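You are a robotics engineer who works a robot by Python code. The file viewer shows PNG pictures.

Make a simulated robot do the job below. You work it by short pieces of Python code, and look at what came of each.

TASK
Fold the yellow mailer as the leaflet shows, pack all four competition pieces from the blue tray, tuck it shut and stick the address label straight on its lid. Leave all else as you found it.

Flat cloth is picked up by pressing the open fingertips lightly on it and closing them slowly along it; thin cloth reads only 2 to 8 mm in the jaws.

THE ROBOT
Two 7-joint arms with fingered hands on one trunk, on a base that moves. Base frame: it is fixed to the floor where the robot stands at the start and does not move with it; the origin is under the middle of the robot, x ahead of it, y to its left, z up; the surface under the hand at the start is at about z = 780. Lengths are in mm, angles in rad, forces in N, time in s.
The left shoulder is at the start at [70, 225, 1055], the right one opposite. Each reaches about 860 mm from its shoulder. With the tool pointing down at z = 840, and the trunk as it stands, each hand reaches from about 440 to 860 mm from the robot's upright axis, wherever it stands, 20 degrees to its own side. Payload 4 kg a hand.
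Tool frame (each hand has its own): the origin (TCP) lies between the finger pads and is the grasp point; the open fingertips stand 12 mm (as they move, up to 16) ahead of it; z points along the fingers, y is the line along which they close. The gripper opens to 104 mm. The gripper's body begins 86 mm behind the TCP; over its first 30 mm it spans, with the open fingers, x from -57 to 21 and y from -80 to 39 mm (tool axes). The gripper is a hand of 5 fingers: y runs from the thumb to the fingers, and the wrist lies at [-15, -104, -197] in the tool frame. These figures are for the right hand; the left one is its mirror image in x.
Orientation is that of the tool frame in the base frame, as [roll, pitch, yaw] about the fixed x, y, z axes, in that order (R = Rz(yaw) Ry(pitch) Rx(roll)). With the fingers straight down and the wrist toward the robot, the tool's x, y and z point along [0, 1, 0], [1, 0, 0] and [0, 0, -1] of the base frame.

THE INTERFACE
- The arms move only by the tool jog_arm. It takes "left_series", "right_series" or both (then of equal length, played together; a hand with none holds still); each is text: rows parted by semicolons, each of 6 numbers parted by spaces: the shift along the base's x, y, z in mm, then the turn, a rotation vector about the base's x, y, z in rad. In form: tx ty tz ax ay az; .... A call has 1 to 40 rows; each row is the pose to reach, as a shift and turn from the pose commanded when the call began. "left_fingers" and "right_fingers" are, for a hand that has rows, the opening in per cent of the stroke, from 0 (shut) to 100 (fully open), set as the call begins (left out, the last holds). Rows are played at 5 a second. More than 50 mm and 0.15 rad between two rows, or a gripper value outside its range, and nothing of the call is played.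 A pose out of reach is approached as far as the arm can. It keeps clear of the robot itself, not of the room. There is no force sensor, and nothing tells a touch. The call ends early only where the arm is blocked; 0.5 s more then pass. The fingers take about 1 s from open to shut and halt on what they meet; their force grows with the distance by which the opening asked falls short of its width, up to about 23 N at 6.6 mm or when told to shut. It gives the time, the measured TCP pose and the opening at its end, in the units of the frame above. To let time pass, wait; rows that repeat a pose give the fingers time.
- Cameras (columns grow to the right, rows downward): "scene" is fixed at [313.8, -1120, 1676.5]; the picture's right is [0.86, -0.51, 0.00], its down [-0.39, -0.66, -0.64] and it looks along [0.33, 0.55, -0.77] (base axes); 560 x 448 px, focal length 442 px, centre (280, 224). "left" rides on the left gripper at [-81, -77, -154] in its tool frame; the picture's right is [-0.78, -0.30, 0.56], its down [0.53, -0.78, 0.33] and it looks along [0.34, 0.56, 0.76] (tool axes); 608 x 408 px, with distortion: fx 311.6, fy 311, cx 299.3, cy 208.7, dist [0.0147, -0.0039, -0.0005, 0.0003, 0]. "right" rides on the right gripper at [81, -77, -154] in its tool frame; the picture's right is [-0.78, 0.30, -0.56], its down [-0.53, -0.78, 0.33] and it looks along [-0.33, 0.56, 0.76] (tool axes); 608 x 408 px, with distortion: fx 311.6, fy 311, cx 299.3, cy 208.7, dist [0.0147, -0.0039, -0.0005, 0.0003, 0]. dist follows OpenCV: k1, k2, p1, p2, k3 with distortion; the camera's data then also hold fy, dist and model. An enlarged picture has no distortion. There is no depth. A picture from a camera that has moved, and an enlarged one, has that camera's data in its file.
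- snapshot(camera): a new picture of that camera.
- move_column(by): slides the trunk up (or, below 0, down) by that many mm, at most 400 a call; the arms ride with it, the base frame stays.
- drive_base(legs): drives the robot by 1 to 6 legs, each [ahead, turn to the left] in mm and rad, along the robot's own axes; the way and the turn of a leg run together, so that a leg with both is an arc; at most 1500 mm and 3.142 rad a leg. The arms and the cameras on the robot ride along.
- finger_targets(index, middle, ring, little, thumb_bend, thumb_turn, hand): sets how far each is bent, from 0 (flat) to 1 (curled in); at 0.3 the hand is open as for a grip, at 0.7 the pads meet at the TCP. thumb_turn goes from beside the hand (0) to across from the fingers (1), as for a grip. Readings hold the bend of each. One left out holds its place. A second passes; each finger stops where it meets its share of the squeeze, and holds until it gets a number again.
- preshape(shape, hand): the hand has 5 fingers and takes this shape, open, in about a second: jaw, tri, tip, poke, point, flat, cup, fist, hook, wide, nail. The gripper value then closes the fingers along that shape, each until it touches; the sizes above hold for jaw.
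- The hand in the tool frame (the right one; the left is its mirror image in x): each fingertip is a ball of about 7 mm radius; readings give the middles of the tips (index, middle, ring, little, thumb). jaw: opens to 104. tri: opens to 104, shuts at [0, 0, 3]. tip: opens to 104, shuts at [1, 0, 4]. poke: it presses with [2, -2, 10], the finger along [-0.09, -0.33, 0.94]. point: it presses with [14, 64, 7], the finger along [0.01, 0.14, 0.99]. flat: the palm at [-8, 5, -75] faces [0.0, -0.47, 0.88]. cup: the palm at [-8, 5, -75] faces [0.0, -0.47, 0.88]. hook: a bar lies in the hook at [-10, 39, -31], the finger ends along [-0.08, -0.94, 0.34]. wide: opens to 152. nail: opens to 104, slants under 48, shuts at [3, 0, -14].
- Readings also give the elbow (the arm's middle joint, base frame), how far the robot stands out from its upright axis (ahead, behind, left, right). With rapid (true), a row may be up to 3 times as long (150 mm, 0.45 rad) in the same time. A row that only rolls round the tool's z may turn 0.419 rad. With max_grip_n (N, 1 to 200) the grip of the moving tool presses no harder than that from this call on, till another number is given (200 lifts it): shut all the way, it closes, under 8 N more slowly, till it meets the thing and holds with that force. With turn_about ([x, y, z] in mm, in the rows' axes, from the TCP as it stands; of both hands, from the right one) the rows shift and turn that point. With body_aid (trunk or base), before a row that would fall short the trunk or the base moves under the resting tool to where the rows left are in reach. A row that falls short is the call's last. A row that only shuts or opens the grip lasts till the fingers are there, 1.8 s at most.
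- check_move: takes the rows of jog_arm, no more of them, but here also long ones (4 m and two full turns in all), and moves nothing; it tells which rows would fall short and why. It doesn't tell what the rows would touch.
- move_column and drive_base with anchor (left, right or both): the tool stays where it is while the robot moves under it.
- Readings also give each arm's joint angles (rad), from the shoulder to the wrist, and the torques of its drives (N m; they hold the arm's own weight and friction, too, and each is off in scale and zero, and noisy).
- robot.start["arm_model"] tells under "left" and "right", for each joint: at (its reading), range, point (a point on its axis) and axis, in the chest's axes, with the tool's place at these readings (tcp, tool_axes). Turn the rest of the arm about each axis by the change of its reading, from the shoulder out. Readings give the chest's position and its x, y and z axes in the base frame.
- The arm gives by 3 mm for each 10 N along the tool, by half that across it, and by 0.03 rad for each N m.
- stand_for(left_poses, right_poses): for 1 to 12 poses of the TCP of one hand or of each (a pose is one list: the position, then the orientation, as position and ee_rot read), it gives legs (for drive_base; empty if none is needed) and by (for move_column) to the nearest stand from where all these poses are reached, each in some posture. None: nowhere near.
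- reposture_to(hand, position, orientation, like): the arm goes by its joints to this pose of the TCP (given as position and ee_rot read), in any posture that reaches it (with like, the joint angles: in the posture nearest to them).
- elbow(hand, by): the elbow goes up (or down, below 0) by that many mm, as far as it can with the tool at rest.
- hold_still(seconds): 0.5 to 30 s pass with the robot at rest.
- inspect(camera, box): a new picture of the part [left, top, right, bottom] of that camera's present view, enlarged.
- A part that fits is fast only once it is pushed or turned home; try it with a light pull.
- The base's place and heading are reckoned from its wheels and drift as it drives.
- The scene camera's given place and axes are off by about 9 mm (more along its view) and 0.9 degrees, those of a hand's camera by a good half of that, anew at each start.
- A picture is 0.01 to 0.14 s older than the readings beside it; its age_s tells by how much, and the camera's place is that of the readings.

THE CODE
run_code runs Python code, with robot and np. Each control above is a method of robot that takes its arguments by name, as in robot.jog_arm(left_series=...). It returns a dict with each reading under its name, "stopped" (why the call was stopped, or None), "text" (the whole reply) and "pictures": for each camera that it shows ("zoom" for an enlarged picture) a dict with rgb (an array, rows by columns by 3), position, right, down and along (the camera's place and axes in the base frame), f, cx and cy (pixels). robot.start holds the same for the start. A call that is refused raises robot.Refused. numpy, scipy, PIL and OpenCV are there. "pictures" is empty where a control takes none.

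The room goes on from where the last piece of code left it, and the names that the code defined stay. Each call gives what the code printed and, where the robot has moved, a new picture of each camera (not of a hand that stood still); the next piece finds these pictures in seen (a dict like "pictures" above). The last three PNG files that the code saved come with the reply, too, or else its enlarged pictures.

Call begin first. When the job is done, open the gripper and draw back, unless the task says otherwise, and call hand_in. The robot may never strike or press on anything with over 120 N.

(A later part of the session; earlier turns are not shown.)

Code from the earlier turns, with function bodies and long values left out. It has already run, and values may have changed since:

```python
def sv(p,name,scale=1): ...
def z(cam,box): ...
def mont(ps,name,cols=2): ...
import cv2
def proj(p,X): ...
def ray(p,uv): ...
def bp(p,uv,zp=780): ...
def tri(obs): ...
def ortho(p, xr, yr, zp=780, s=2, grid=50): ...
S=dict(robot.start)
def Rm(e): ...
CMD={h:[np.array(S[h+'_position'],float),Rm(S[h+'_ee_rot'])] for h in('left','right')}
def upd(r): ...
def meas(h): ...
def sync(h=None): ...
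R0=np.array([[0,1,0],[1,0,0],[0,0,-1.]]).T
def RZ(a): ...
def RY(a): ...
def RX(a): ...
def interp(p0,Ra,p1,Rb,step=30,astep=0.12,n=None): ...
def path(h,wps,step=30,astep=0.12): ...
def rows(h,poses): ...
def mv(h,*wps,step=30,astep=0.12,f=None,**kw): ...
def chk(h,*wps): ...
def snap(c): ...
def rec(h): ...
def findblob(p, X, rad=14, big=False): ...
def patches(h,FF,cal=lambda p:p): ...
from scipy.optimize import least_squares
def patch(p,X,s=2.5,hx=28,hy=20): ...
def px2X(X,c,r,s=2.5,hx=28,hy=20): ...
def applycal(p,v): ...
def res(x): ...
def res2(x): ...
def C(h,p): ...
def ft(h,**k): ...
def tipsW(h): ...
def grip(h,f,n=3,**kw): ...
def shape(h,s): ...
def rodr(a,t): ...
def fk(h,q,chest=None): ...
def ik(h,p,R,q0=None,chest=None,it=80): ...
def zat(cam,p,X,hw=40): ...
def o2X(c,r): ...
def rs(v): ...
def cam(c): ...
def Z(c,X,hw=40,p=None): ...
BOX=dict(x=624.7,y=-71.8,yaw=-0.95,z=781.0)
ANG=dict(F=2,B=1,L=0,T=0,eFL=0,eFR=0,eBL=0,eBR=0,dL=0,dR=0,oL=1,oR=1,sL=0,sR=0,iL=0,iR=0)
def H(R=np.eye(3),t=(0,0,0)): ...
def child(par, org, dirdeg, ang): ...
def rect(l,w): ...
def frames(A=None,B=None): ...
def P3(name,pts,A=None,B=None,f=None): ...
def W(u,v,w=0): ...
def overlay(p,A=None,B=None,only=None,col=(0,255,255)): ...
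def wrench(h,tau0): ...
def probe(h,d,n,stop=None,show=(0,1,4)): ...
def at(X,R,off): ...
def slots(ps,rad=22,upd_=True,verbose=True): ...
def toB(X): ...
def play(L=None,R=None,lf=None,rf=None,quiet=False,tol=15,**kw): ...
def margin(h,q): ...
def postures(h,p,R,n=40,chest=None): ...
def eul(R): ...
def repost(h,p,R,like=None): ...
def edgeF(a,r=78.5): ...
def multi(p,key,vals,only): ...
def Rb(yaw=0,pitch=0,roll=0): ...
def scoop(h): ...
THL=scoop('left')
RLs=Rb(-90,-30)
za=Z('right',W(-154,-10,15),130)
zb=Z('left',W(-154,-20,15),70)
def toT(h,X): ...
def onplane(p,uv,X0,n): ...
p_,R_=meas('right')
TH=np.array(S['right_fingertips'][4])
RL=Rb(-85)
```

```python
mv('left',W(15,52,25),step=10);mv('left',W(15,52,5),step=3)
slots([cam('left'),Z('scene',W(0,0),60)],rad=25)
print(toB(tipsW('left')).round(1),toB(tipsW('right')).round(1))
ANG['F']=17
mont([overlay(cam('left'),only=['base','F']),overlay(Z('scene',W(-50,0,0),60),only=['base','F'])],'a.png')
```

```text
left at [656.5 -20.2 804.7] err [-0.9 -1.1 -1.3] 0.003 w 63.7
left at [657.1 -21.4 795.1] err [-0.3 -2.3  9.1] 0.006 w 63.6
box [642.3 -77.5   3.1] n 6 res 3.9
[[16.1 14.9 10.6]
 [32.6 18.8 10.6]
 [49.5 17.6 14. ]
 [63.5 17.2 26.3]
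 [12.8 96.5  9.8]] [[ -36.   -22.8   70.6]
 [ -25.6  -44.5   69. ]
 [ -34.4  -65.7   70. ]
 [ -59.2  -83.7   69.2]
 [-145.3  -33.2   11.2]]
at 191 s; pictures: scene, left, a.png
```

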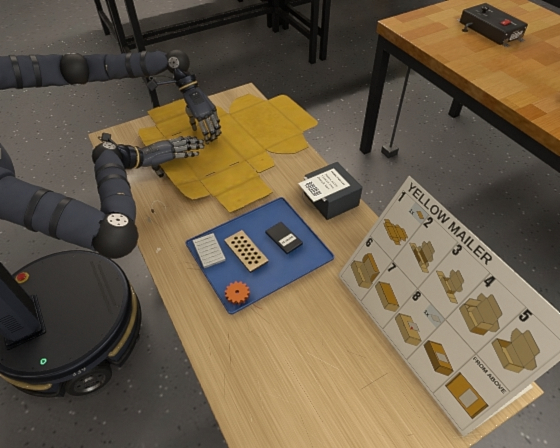

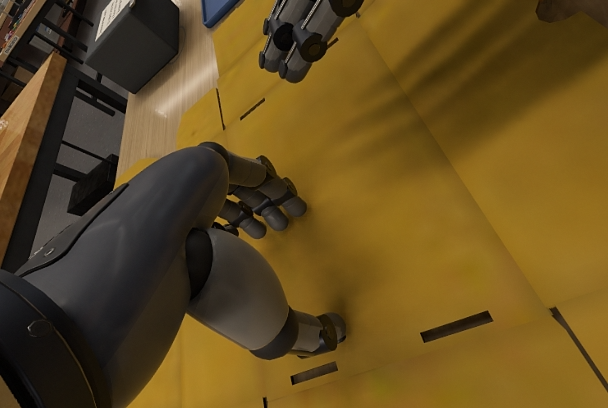

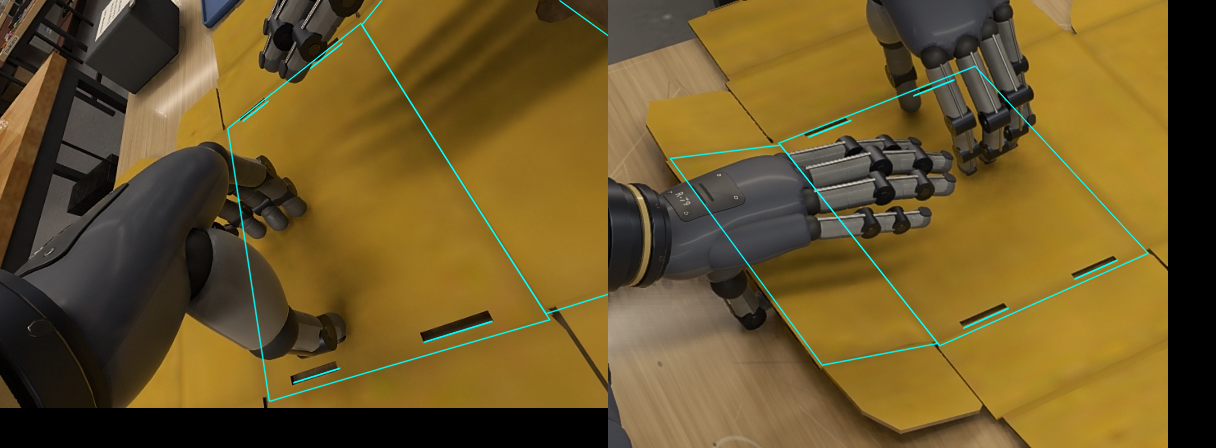

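```python
def ballF(a,v,r=68,o=8):
    a=np.radians(a);return W(-76-r*np.cos(a)-o*np.sin(a),v,r*np.sin(a)-o*np.cos(a))
def pF(a): return np.interp(a,[15,50,130],[-25,-15,0])
tau0=np.array(S['right_joint torques']);ps=[]
for seg in [range(20,56,5),range(60,101,5)]:
    mv('right',*[at(ballF(a,-33),Rb(0,pF(a)),TH) for a in seg]);print(wrench('right',tau0).round(1),S['right_fingertips'][4])
    ANG['F']=seg[-1];ps.append(overlay(Z('scene',W(-60,-40,30),55),only=['base','F']))
mv('right',*[at(ballF(a,-33),Rb(0,pF(a)),TH) for a in range(95,44,-5)])
zs_=Z('scene',W(-60,-40,30),55)
ps.append(multi(zs_,'F',[50,60,70,80],['F']));ps.append(multi(cam('left'),'F',[50,60,70,80],['F']))
mont(ps,'a.png')
```

```text
right at [ 552.8 -117.2  824.7] err [-2.1 -0.9 -0. ] 0.007 w 110.7
[-9.5 -3.6 -0.4] [0.8, -32.1, -12.5]
right at [ 601.4 -114.   838.6] err [-1.5 -0.3  1.3] 0.006 w 110.7
[-11.   -3.1  -0.7] [1.3, -32.0, -14.2]
right at [ 546.4 -118.1  816.8] err [-0.6 -1.3 -0.6] 0.005 w 108.0
at 197 s; pictures: scene, right, left, a.png
```

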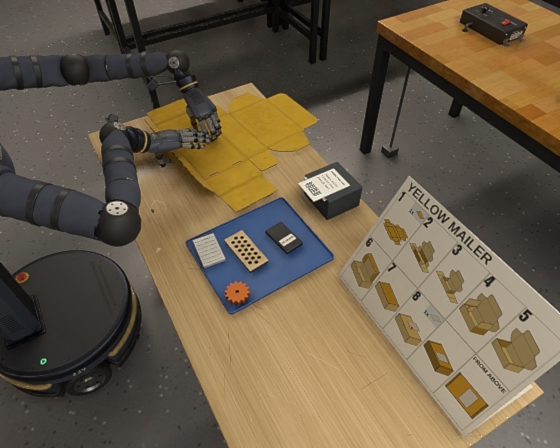

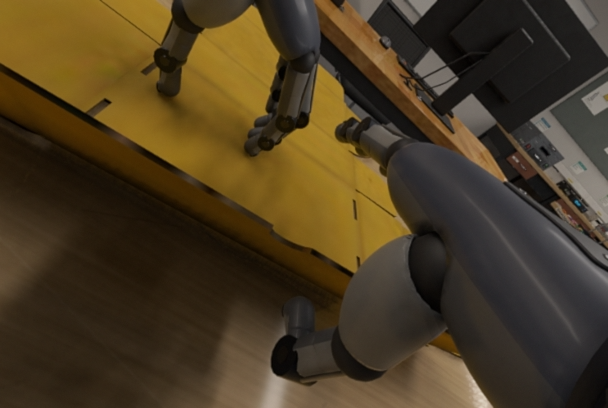

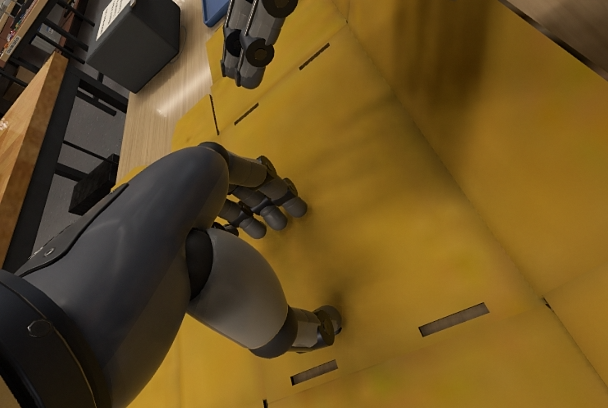

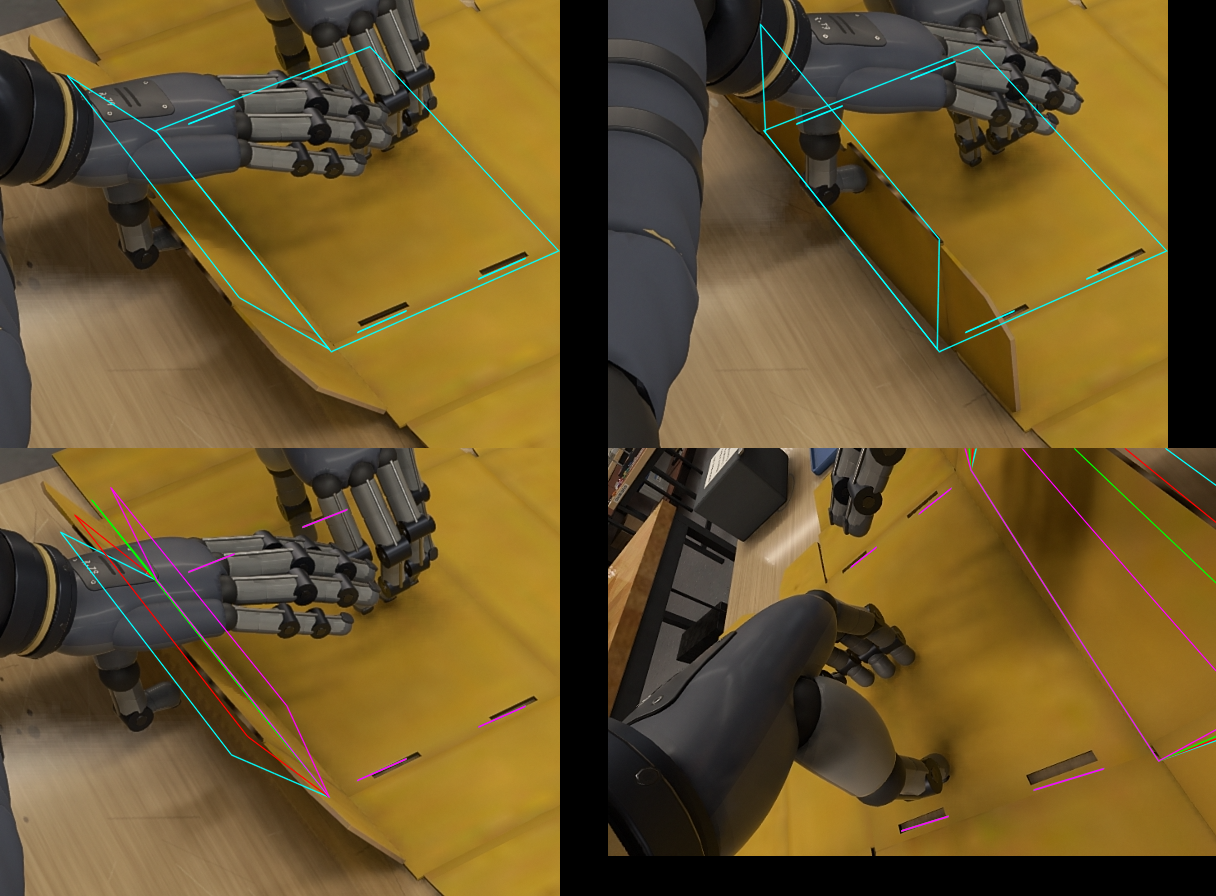

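```python
slots([cam('left'),Z('scene',W(0,0),60)],rad=15)
def solveang(p,uv,name,pt,key,A=None):
    f=lambda a:proj(p,P3(name,[pt],{**(A or {}),key:a[0]})[0])-np.array(uv)
    best=min((least_squares(f,[a0]) for a0 in(20,70,120)),key=lambda s:s.cost);return round(best.x[0],1),np.abs(best.fun).max().round(1)
mv('right',*[at(ballF(a,-33,66),Rb(0,pF(a)),TH) for a in range(50,133,4)]);print(S['right_fingertips'][4])
robot.hold_still(seconds=1)
ANG['F']=130;ps=[overlay(Z('scene',W(-60,-40,30),55),only=['base','F']),overlay(cam('left'),only=['base','F'])]
mv('right',*[at(ballF(a,-33,66),Rb(0,pF(a)),TH) for a in range(125,64,-5)])
slots([cam('left'),Z('scene',W(0,0),60)],rad=15)
zs_=Z('scene',W(-60,-40,30),55)
ps.append(multi(zs_,'F',[70,80,90,100],['F']));ps.append(multi(cam('left'),'F',[70,80,90,100],['F']))
mont(ps,'a.png')
```

```text
box [647.5 -79.9   5.4] n 6 res 2.2
right at [ 639.2 -114.   825.8] err [-1.2  0.7  4.1] 0.004 w 110.7
[1.2, -31.4, -13.2]
right at [ 572.8 -122.3  828.9] err [ 1.  -1.2 -0.1] 0.002 w 108.3
box [650.8 -80.3   6.8] n 5 res 2.3
at 207 s; pictures: scene, right, a.png
```

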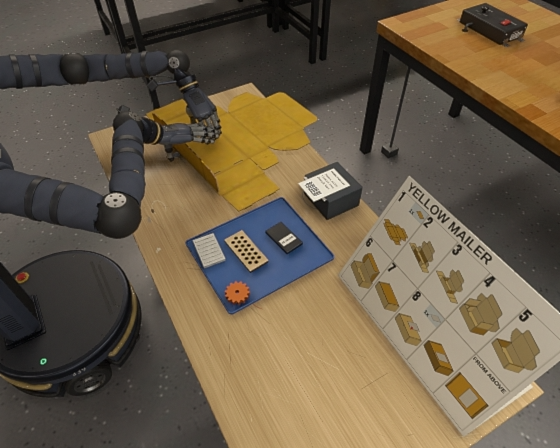

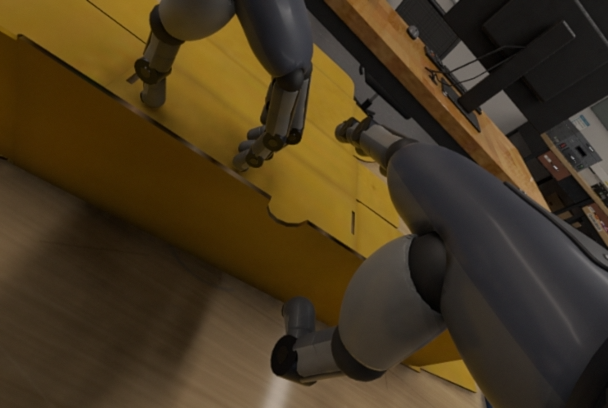

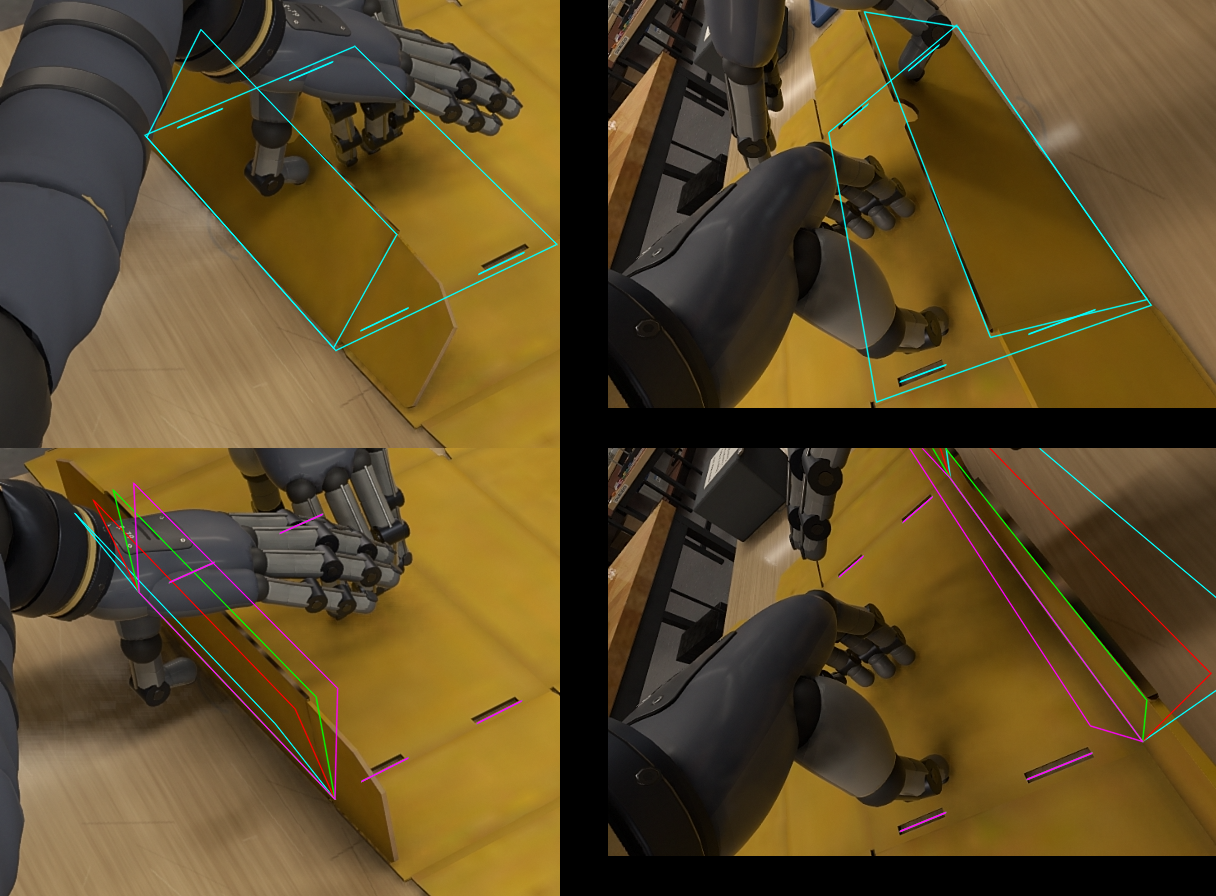

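```python
ANG['F']=88
mv('right',at(W(-130,-33,110),Rb(0,-12),TH),([430,-330,980],RZ(20)@R0))
print(CMD['left'][0],S['left_position'])
mv('left',CMD['left'][0]+[0,0,3.5],quiet=True)
def dragposes(h,B1,n=None,step=8):
    B0=dict(BOX);p,R=CMD[h];out=[]
    n=n or int(max(np.hypot(B1['x']-B0['x'],B1['y']-B0['y'])/step,abs(B1['yaw']-B0['yaw'])/1.5))+1
    for k in range(1,n+1):
        t=k/n;c0=np.array([B0['x'],B0['y'],0]);c=c0+t*np.array([B1['x']-B0['x'],B1['y']-B0['y'],0]);Q=RZ(t*(B1['yaw']-B0['yaw']))
        out.append((c+Q@(p-c0),Q@R))
    return out
B1=dict(x=600,y=-65,yaw=10)
play(L=dragposes('left',B1));BOX.update(B1)
slots([cam('left'),Z('scene',W(0,0),60)],rad=25)
mont([overlay(cam('left'),only=['base','F']),overlay(Z('scene',W(60,0,0),110))],'a.png')
```

```text
right at [ 429.2 -329.9  980.7] err [-0.8  0.1  0.7] 0.004 w 108.3
[657.38356225 -19.09451628 786.        ] [657.4, -21.3, 794.6]
left at [603.7  -7.2 793.8] err [ 0.5 -3.7  4.3] 0.013 w 60.6
too few slots []
at 212 s; pictures: scene, right, left, a.png
```

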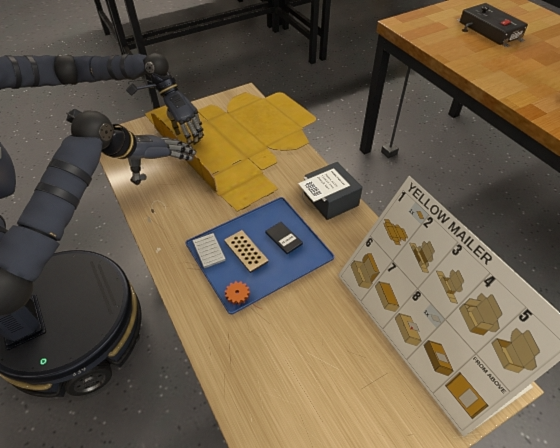

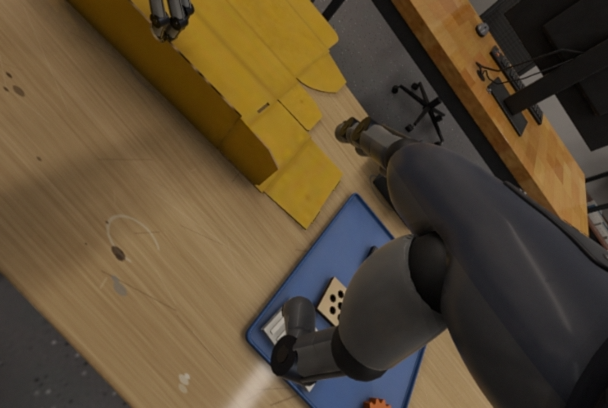

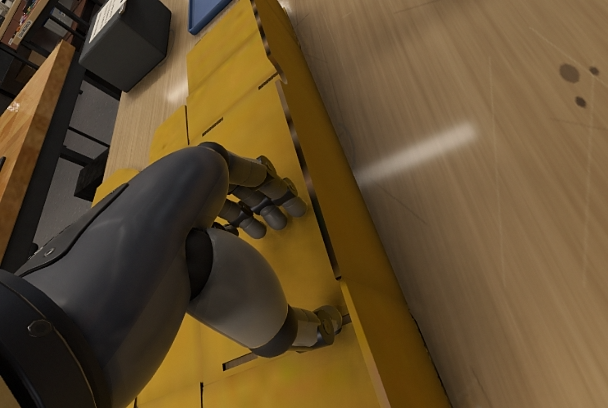

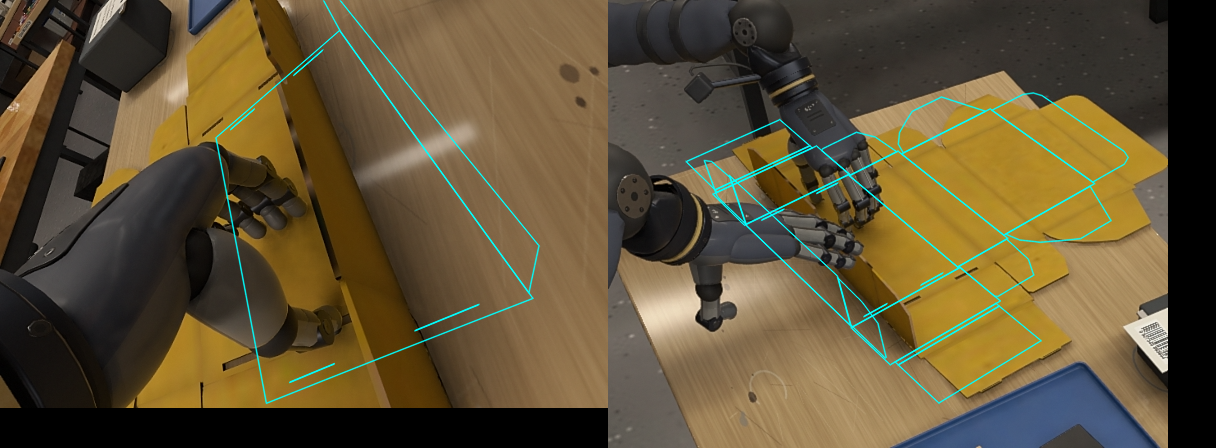

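```python
BOX.update(x=650.8,y=-80.3,yaw=6.8)
mv('left',CMD['left'][0]+[0,0,10],step=5);mv('left',CMD['left'][0]+[25,0,15]);mv('left',CMD['left'][0]+[0,60,130])
slots([cam('left'),Z('scene',W(0,0),60)],rad=25)
shape('right','jaw')
zs_=Z('scene',W(-60,-40,30),55)
mont([overlay(cam('left'),only=['base','F']),multi(zs_,'F',[80,90],['F','eFR','eFL'])],'a.png')
```

```text
left at [603.1  -2.8 801.3] err [-0.1  0.7  1.8] 0.003 w 62.6
left at [628.3  -4.9 816.5] err [ 0.1 -1.4  2. ] 0.005 w 62.7
left at [626.7  55.7 946.4] err [-1.5 -0.8  1.9] 0.003 w 62.7
box [646.1 -76.9   6.6] n 6 res 2.1
at 215 s; pictures: scene, right, left, a.png
```

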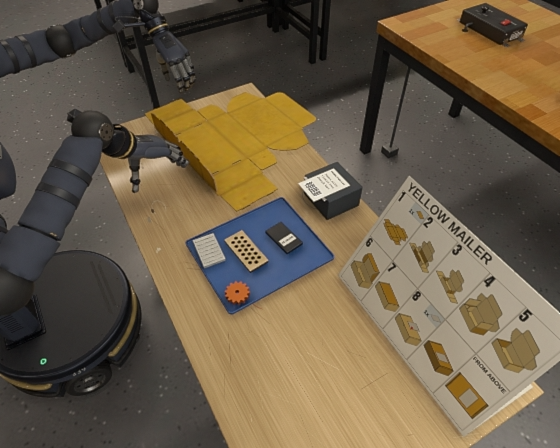

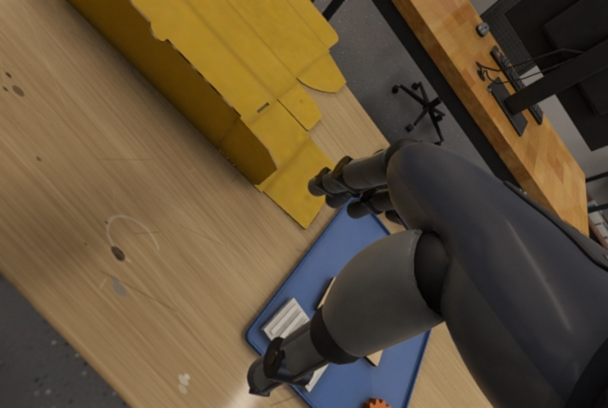

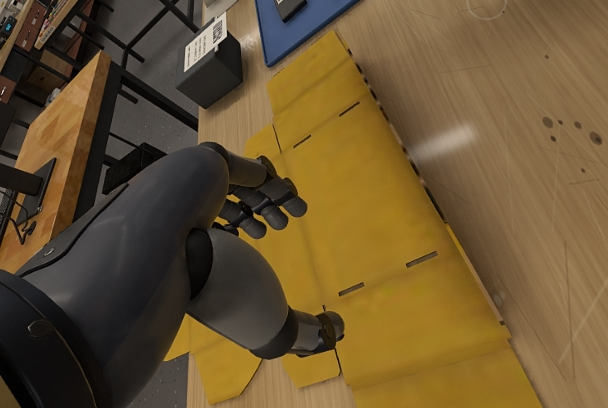

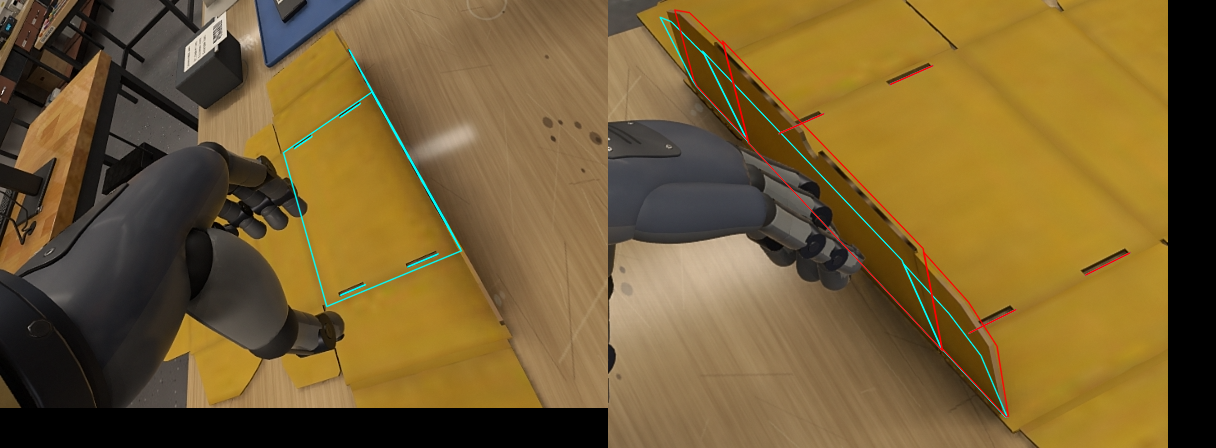

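```python
mv('left',([560,330,960],RZ(-55)@R0))
mv('right',(W(-78,-30,150),Rb()),f=55)
mv('right',W(-78,-30,48),step=15)
grip('right',0,n=6,max_grip_n=8);print(S['right_width'],S['right_fingertips'])
slots([cam('left'),cam('right'),Z('scene',W(0,0),60)],rad=25)
B1=dict(x=590,y=-60,yaw=11)
play(R=dragposes('right',B1));BOX.update(B1)
slots([cam('left'),cam('right'),Z('scene',W(0,0),60)],rad=25)
mont([overlay(cam('left')),overlay(Z('scene',W(60,0,0),110))],'a.png')
```

```text
left at [558.8 329.7 959.7] err [-1.2 -0.3 -0.3] 0.004 w 62.7
right at [ 573.7 -115.6  929.5] err [ 1.6  0.1 -1.5] 0.006 w 57.2
right at [ 572.6 -116.1  829.9] err [ 0.5 -0.4  0.9] 0.004 w 57.2
0.0 [[5.2, 3.1, 3.2], [-10.5, 3.7, 2.7], [-28.1, 3.1, 0.9], [-42.8, 1.4, -12.3], [-0.2, -10.3, 3.4]]
box [646.9 -77.4   5.2] n 3 res 2.3
right at [ 519.4 -105.4  828.8] err [-0.   0.2 -0.2] 0.001 w 0.0
box [600.7 -70.1   4.6] n 7 res 19.1
at 228 s; pictures: scene, right, left, a.png
```

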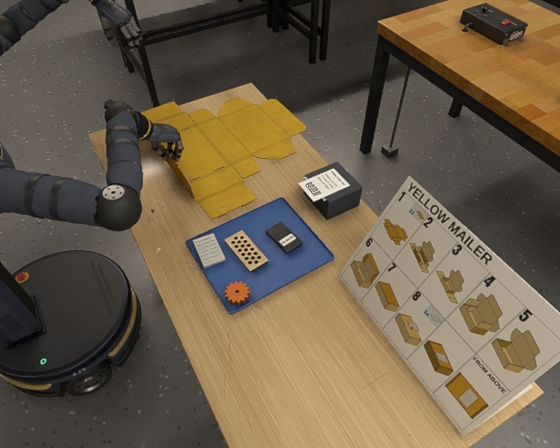

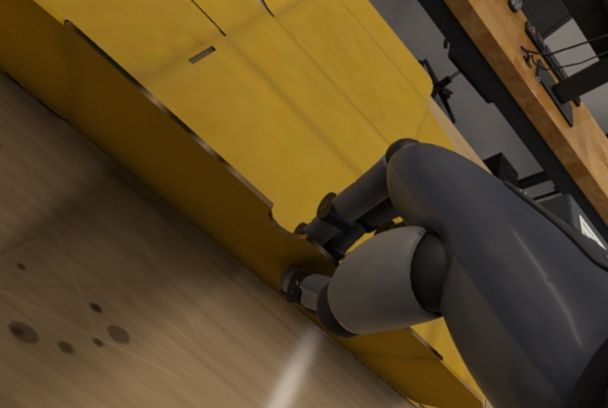

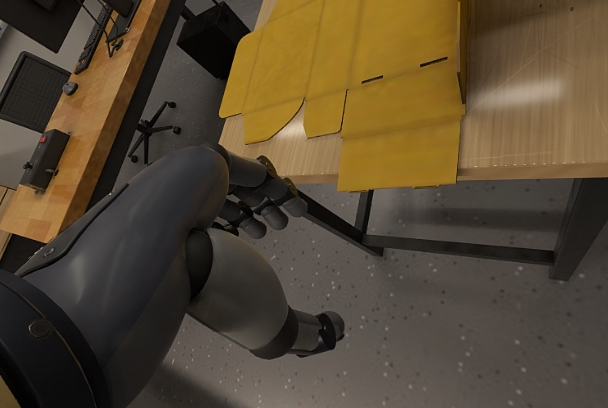

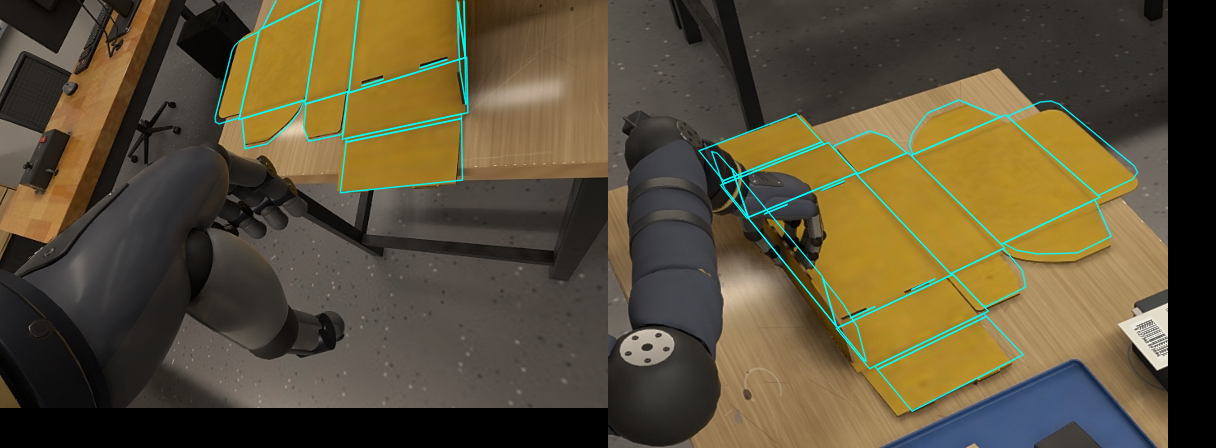

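```python
BOX.update(x=597,y=-73,yaw=1.5)
def locate(cams=('left','right'),rad=25):
    ps=[cam(c) for c in cams]+[Z('scene',W(0,0),60)]
    slots(ps,rad=rad,verbose=False);slots(ps,rad=12)
locate()
grip('right',45,n=4)
mv('right',(W(-78,-88,50),Rb()),step=15)
mv('left',(W(-78,140,160),Rb()),f=45);mv('left',W(-78,140,48),step=15)
locate()
play(L=[tuple(CMD['left'])]*6,R=[tuple(CMD['right'])]*6,lf=0,rf=0,max_grip_n=10)
B1=dict(x=550,y=-35,yaw=7)
play(L=dragposes('left',B1),R=dragposes('right',B1));BOX.update(B1)
locate()
mont([overlay(cam('left')),overlay(Z('scene',W(60,0,0),110))],'a.png')
```

```text
box [595.8 -71.7   2.1] n 6 res 2.1
right at [ 521.  -162.4  830.6] err [-0.1  0.1 -0.4] 0.005 w 44.5
left at [513.1  64.9 941.2] err [ 0.3 -0.4  0.2] 0.007 w 46.9
left at [512.7  65.9 829.8] err [-0.1  0.6  0.8] 0.004 w 46.9
box [596.1 -70.6   2.1] n 4 res 1.3
left at [512.8  65.8 829.9] err [0.  0.5 0.9] 0.002 w 1.6
right at [ 520.8 -163.1  832.9] err [-0.3 -0.6  1.9] 0.006 w 0.0
left at [454.8  91.8 829.7] err [-0.7 -1.5  0.7] 0.004 w 0.8
right at [ 484.  -133.   831.2] err [0.9 0.  0.2] 0.006 w 0.0
box [553.1 -37.1   5.8] n 5 res 2.4
at 242 s; pictures: scene, right, left, a.png
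```

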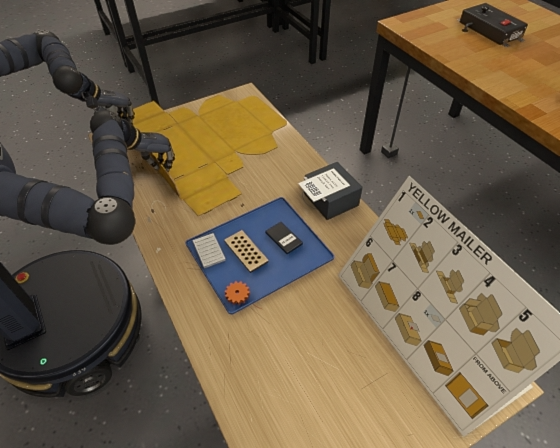

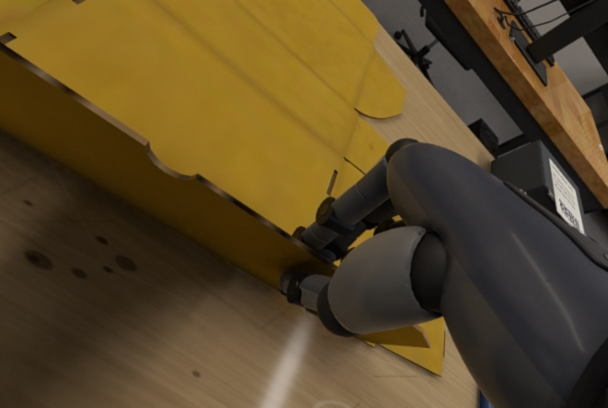

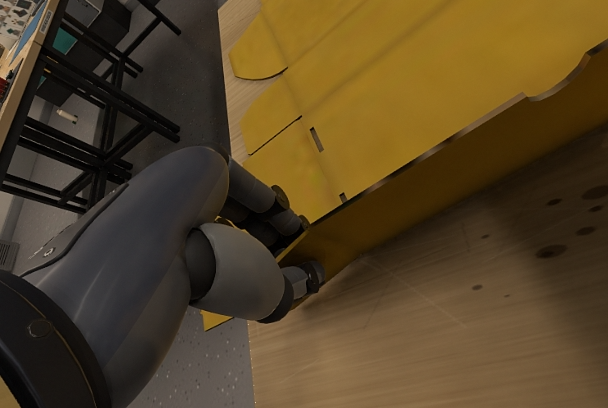

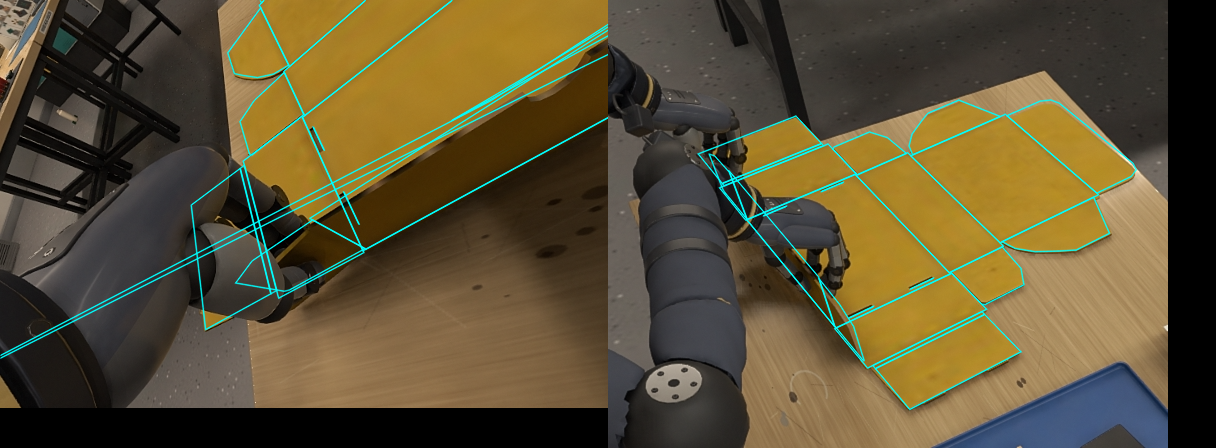

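```python
B1=dict(x=520,y=-12,yaw=14)
play(L=dragposes('left',B1),R=dragposes('right',B1));BOX.update(B1)
play(L=[tuple(CMD['left'])]*4,R=[tuple(CMD['right'])]*4,lf=45,rf=45,max_grip_n=200)
play(L=path('left',[CMD['left'][0]+[0,0,100]]),R=path('right',[CMD['right'][0]+[0,0,100]]))
locate()
mont([overlay(cam('left')),overlay(Z('scene',W(60,0,0),110))],'a.png')
print(S['left_joint angles'],S['right_joint angles'])
```

```text
left at [403.7 102.4 829.7] err [-1.  -0.7  0.7] 0.005 w 0.9
right at [ 464.7 -117.7  831.2] err [ 0.3 -0.8  0.2] 0.002 w 0.0
left at [403.7 102.4 829.4] err [-1.  -0.7  0.4] 0.004 w 46.0
right at [ 464.8 -117.9  831.3] err [ 0.4 -1.   0.3] 0.004 w 45.9
left at [405.1 102.7 929.4] err [ 0.4 -0.4  0.4] 0.003 w 46.3
right at [ 465.4 -117.8  930.9] err [ 1.  -0.9 -0.1] 0.004 w 45.9
box [519.8 -12.4  13.9] n 6 res 1.5
[1.895, 0.607, -1.593, 2.382, 1.285, -1.772, 1.986] [1.648, 0.843, -1.391, 2.251, 1.169, -1.457, 1.154]
at 247 s; pictures: scene, right, left, a.png
```

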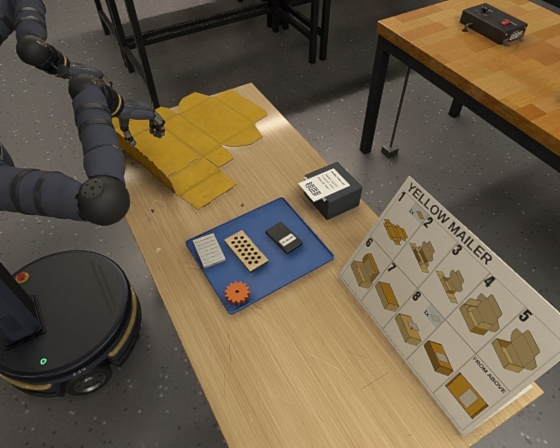

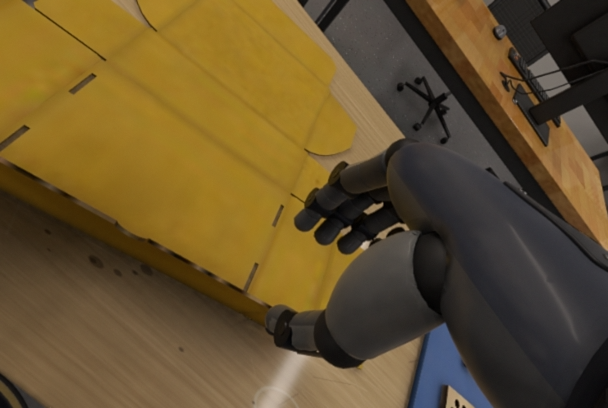

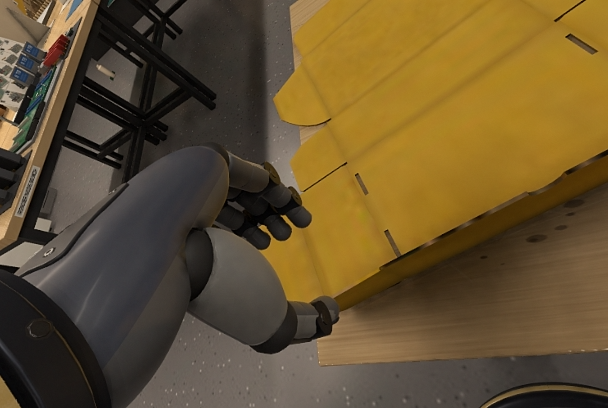

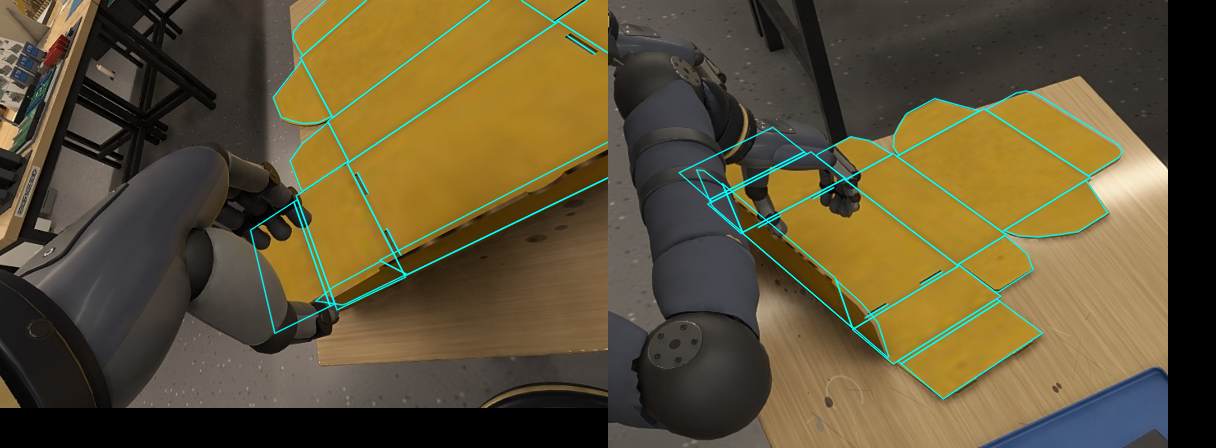

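```python
CAMOFF={'left':np.array([-81,-77,-154.]),'right':np.array([81,-77,-154.])}
mv('right',([500,-190,1020],R0))
RLv=RZ(-95)@RY(-45)@R0
pl=np.array([520,210,1090.])-RLv@CAMOFF['left']+[0,60,0]
print(pl);chk('left',([480,200,1000],RZ(-40)@R0),(pl,RLv))
mv('left',([480,200,1000],RZ(-40)@R0),(pl,RLv))
shape('left','point');ft('left',index=0.0);upd(robot.hold_still(seconds=2));print(S['left_bend'],S['left_fingertips'])
def toolortho(p,h,x0=10,s=2.5,yr=(-170,125),zr=(-250,25)):
    q,R=meas(h);Y=yr[0]+(np.arange(int((yr[1]-yr[0])*s))+.5)/s;Zz=zr[0]+(np.arange(int((zr[1]-zr[0])*s))+.5)/s
    G=np.stack(np.broadcast_arrays(x0+0*Y[None,:],Y[None,:],Zz[:,None]),-1)@R.T+q
    uv=proj(p,G).astype(np.float32);im=np.ascontiguousarray(cv2.remap(np.asarray(p['rgb']).astype(np.uint8),uv[...,0],uv[...,1],cv2.INTER_CUBIC))
    im=(255*(im/255.)**.65).astype(np.uint8)
    for y in range(-160,121,20):
        for zz in range(-240,21,20): cv2.drawMarker(im,(int((y-yr[0])*s),int((zz-zr[0])*s)),(255,0,0) if y and zz else (0,255,255),cv2.MARKER_CROSS,4,1)
        cv2.putText(im,str(y),(int((y-yr[0])*s)-12,10),0,.35,(255,255,0),1)
    for zz in range(-240,21,20): cv2.putText(im,str(zz),(0,int((zz-zr[0])*s)+4),0,.35,(255,255,0),1)
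    return im
ims=[]
def shot(): ims.append(toolortho(Z('left',meas('right')[0]+[-20,0,100],170),'right'));print(S['right_fingertips'])
shape('right','jaw');upd(robot.hold_still(seconds=1));shot()
grip('right',10,n=6);shot()
shape('right','point');ft('right',index=0.0);upd(robot.hold_still(seconds=2));shot()
shape('right','flat');upd(robot.hold_still(seconds=2));shot()
mont(ims,'a.png');print(toT('right',cam('left')['position']))
```

```text
right at [ 500.8 -190.6 1020.2] err [ 0.8 -0.6  0.2] 0.004 w 45.9
[ 586.45560628  100.22028274 1035.55277785]
every row is in reach
left fingertips at the last pose, as now bent (base frame): [[578.0, 76.0, 1054.0], [595.0, 75.0, 1054.0], [611.0, 75.0, 1057.0], [628.0, 81.0, 1068.0], [588.0, 119.0, 1012.0]]
left at [ 585.4   98.5 1035.4] err [-1.1 -1.7 -0.2] 0.006 w 46.3
[0.0, 1.0, 1.0, 1.0, 1.0, 0.87] [[-11.9, 99.1, -28.4], [9.6, -6.3, -58.0], [25.0, -9.8, -61.5], [37.5, -9.9, -66.9], [-18.3, 31.3, -24.8]]
[[5.4, 57.3, 3.2], [-11.7, 59.2, 4.5], [-27.6, 59.7, -0.5], [-42.6, 56.9, -18.9], [0.2, -60.1, 2.1]]
[[5.9, 12.6, 3.9], [-11.1, 12.1, 4.2], [-26.5, 13.0, -0.8], [-42.9, 14.6, -11.9], [-0.6, -12.9, 2.6]]
[[12.0, 98.0, -26.0], [-9.2, -7.5, -56.5], [-25.3, -9.3, -63.6], [-36.6, -10.5, -65.2], [17.7, 31.3, -25.3]]
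[[11.6, 99.1, -27.5], [-11.8, 107.1, -19.1], [-31.9, 93.9, -20.1], [-54.7, 75.6, -35.8], [41.3, 56.0, -46.3]]
[463.42510913  26.79854408 -68.30747069]
at 270 s; pictures: scene, right, left, a.png
```

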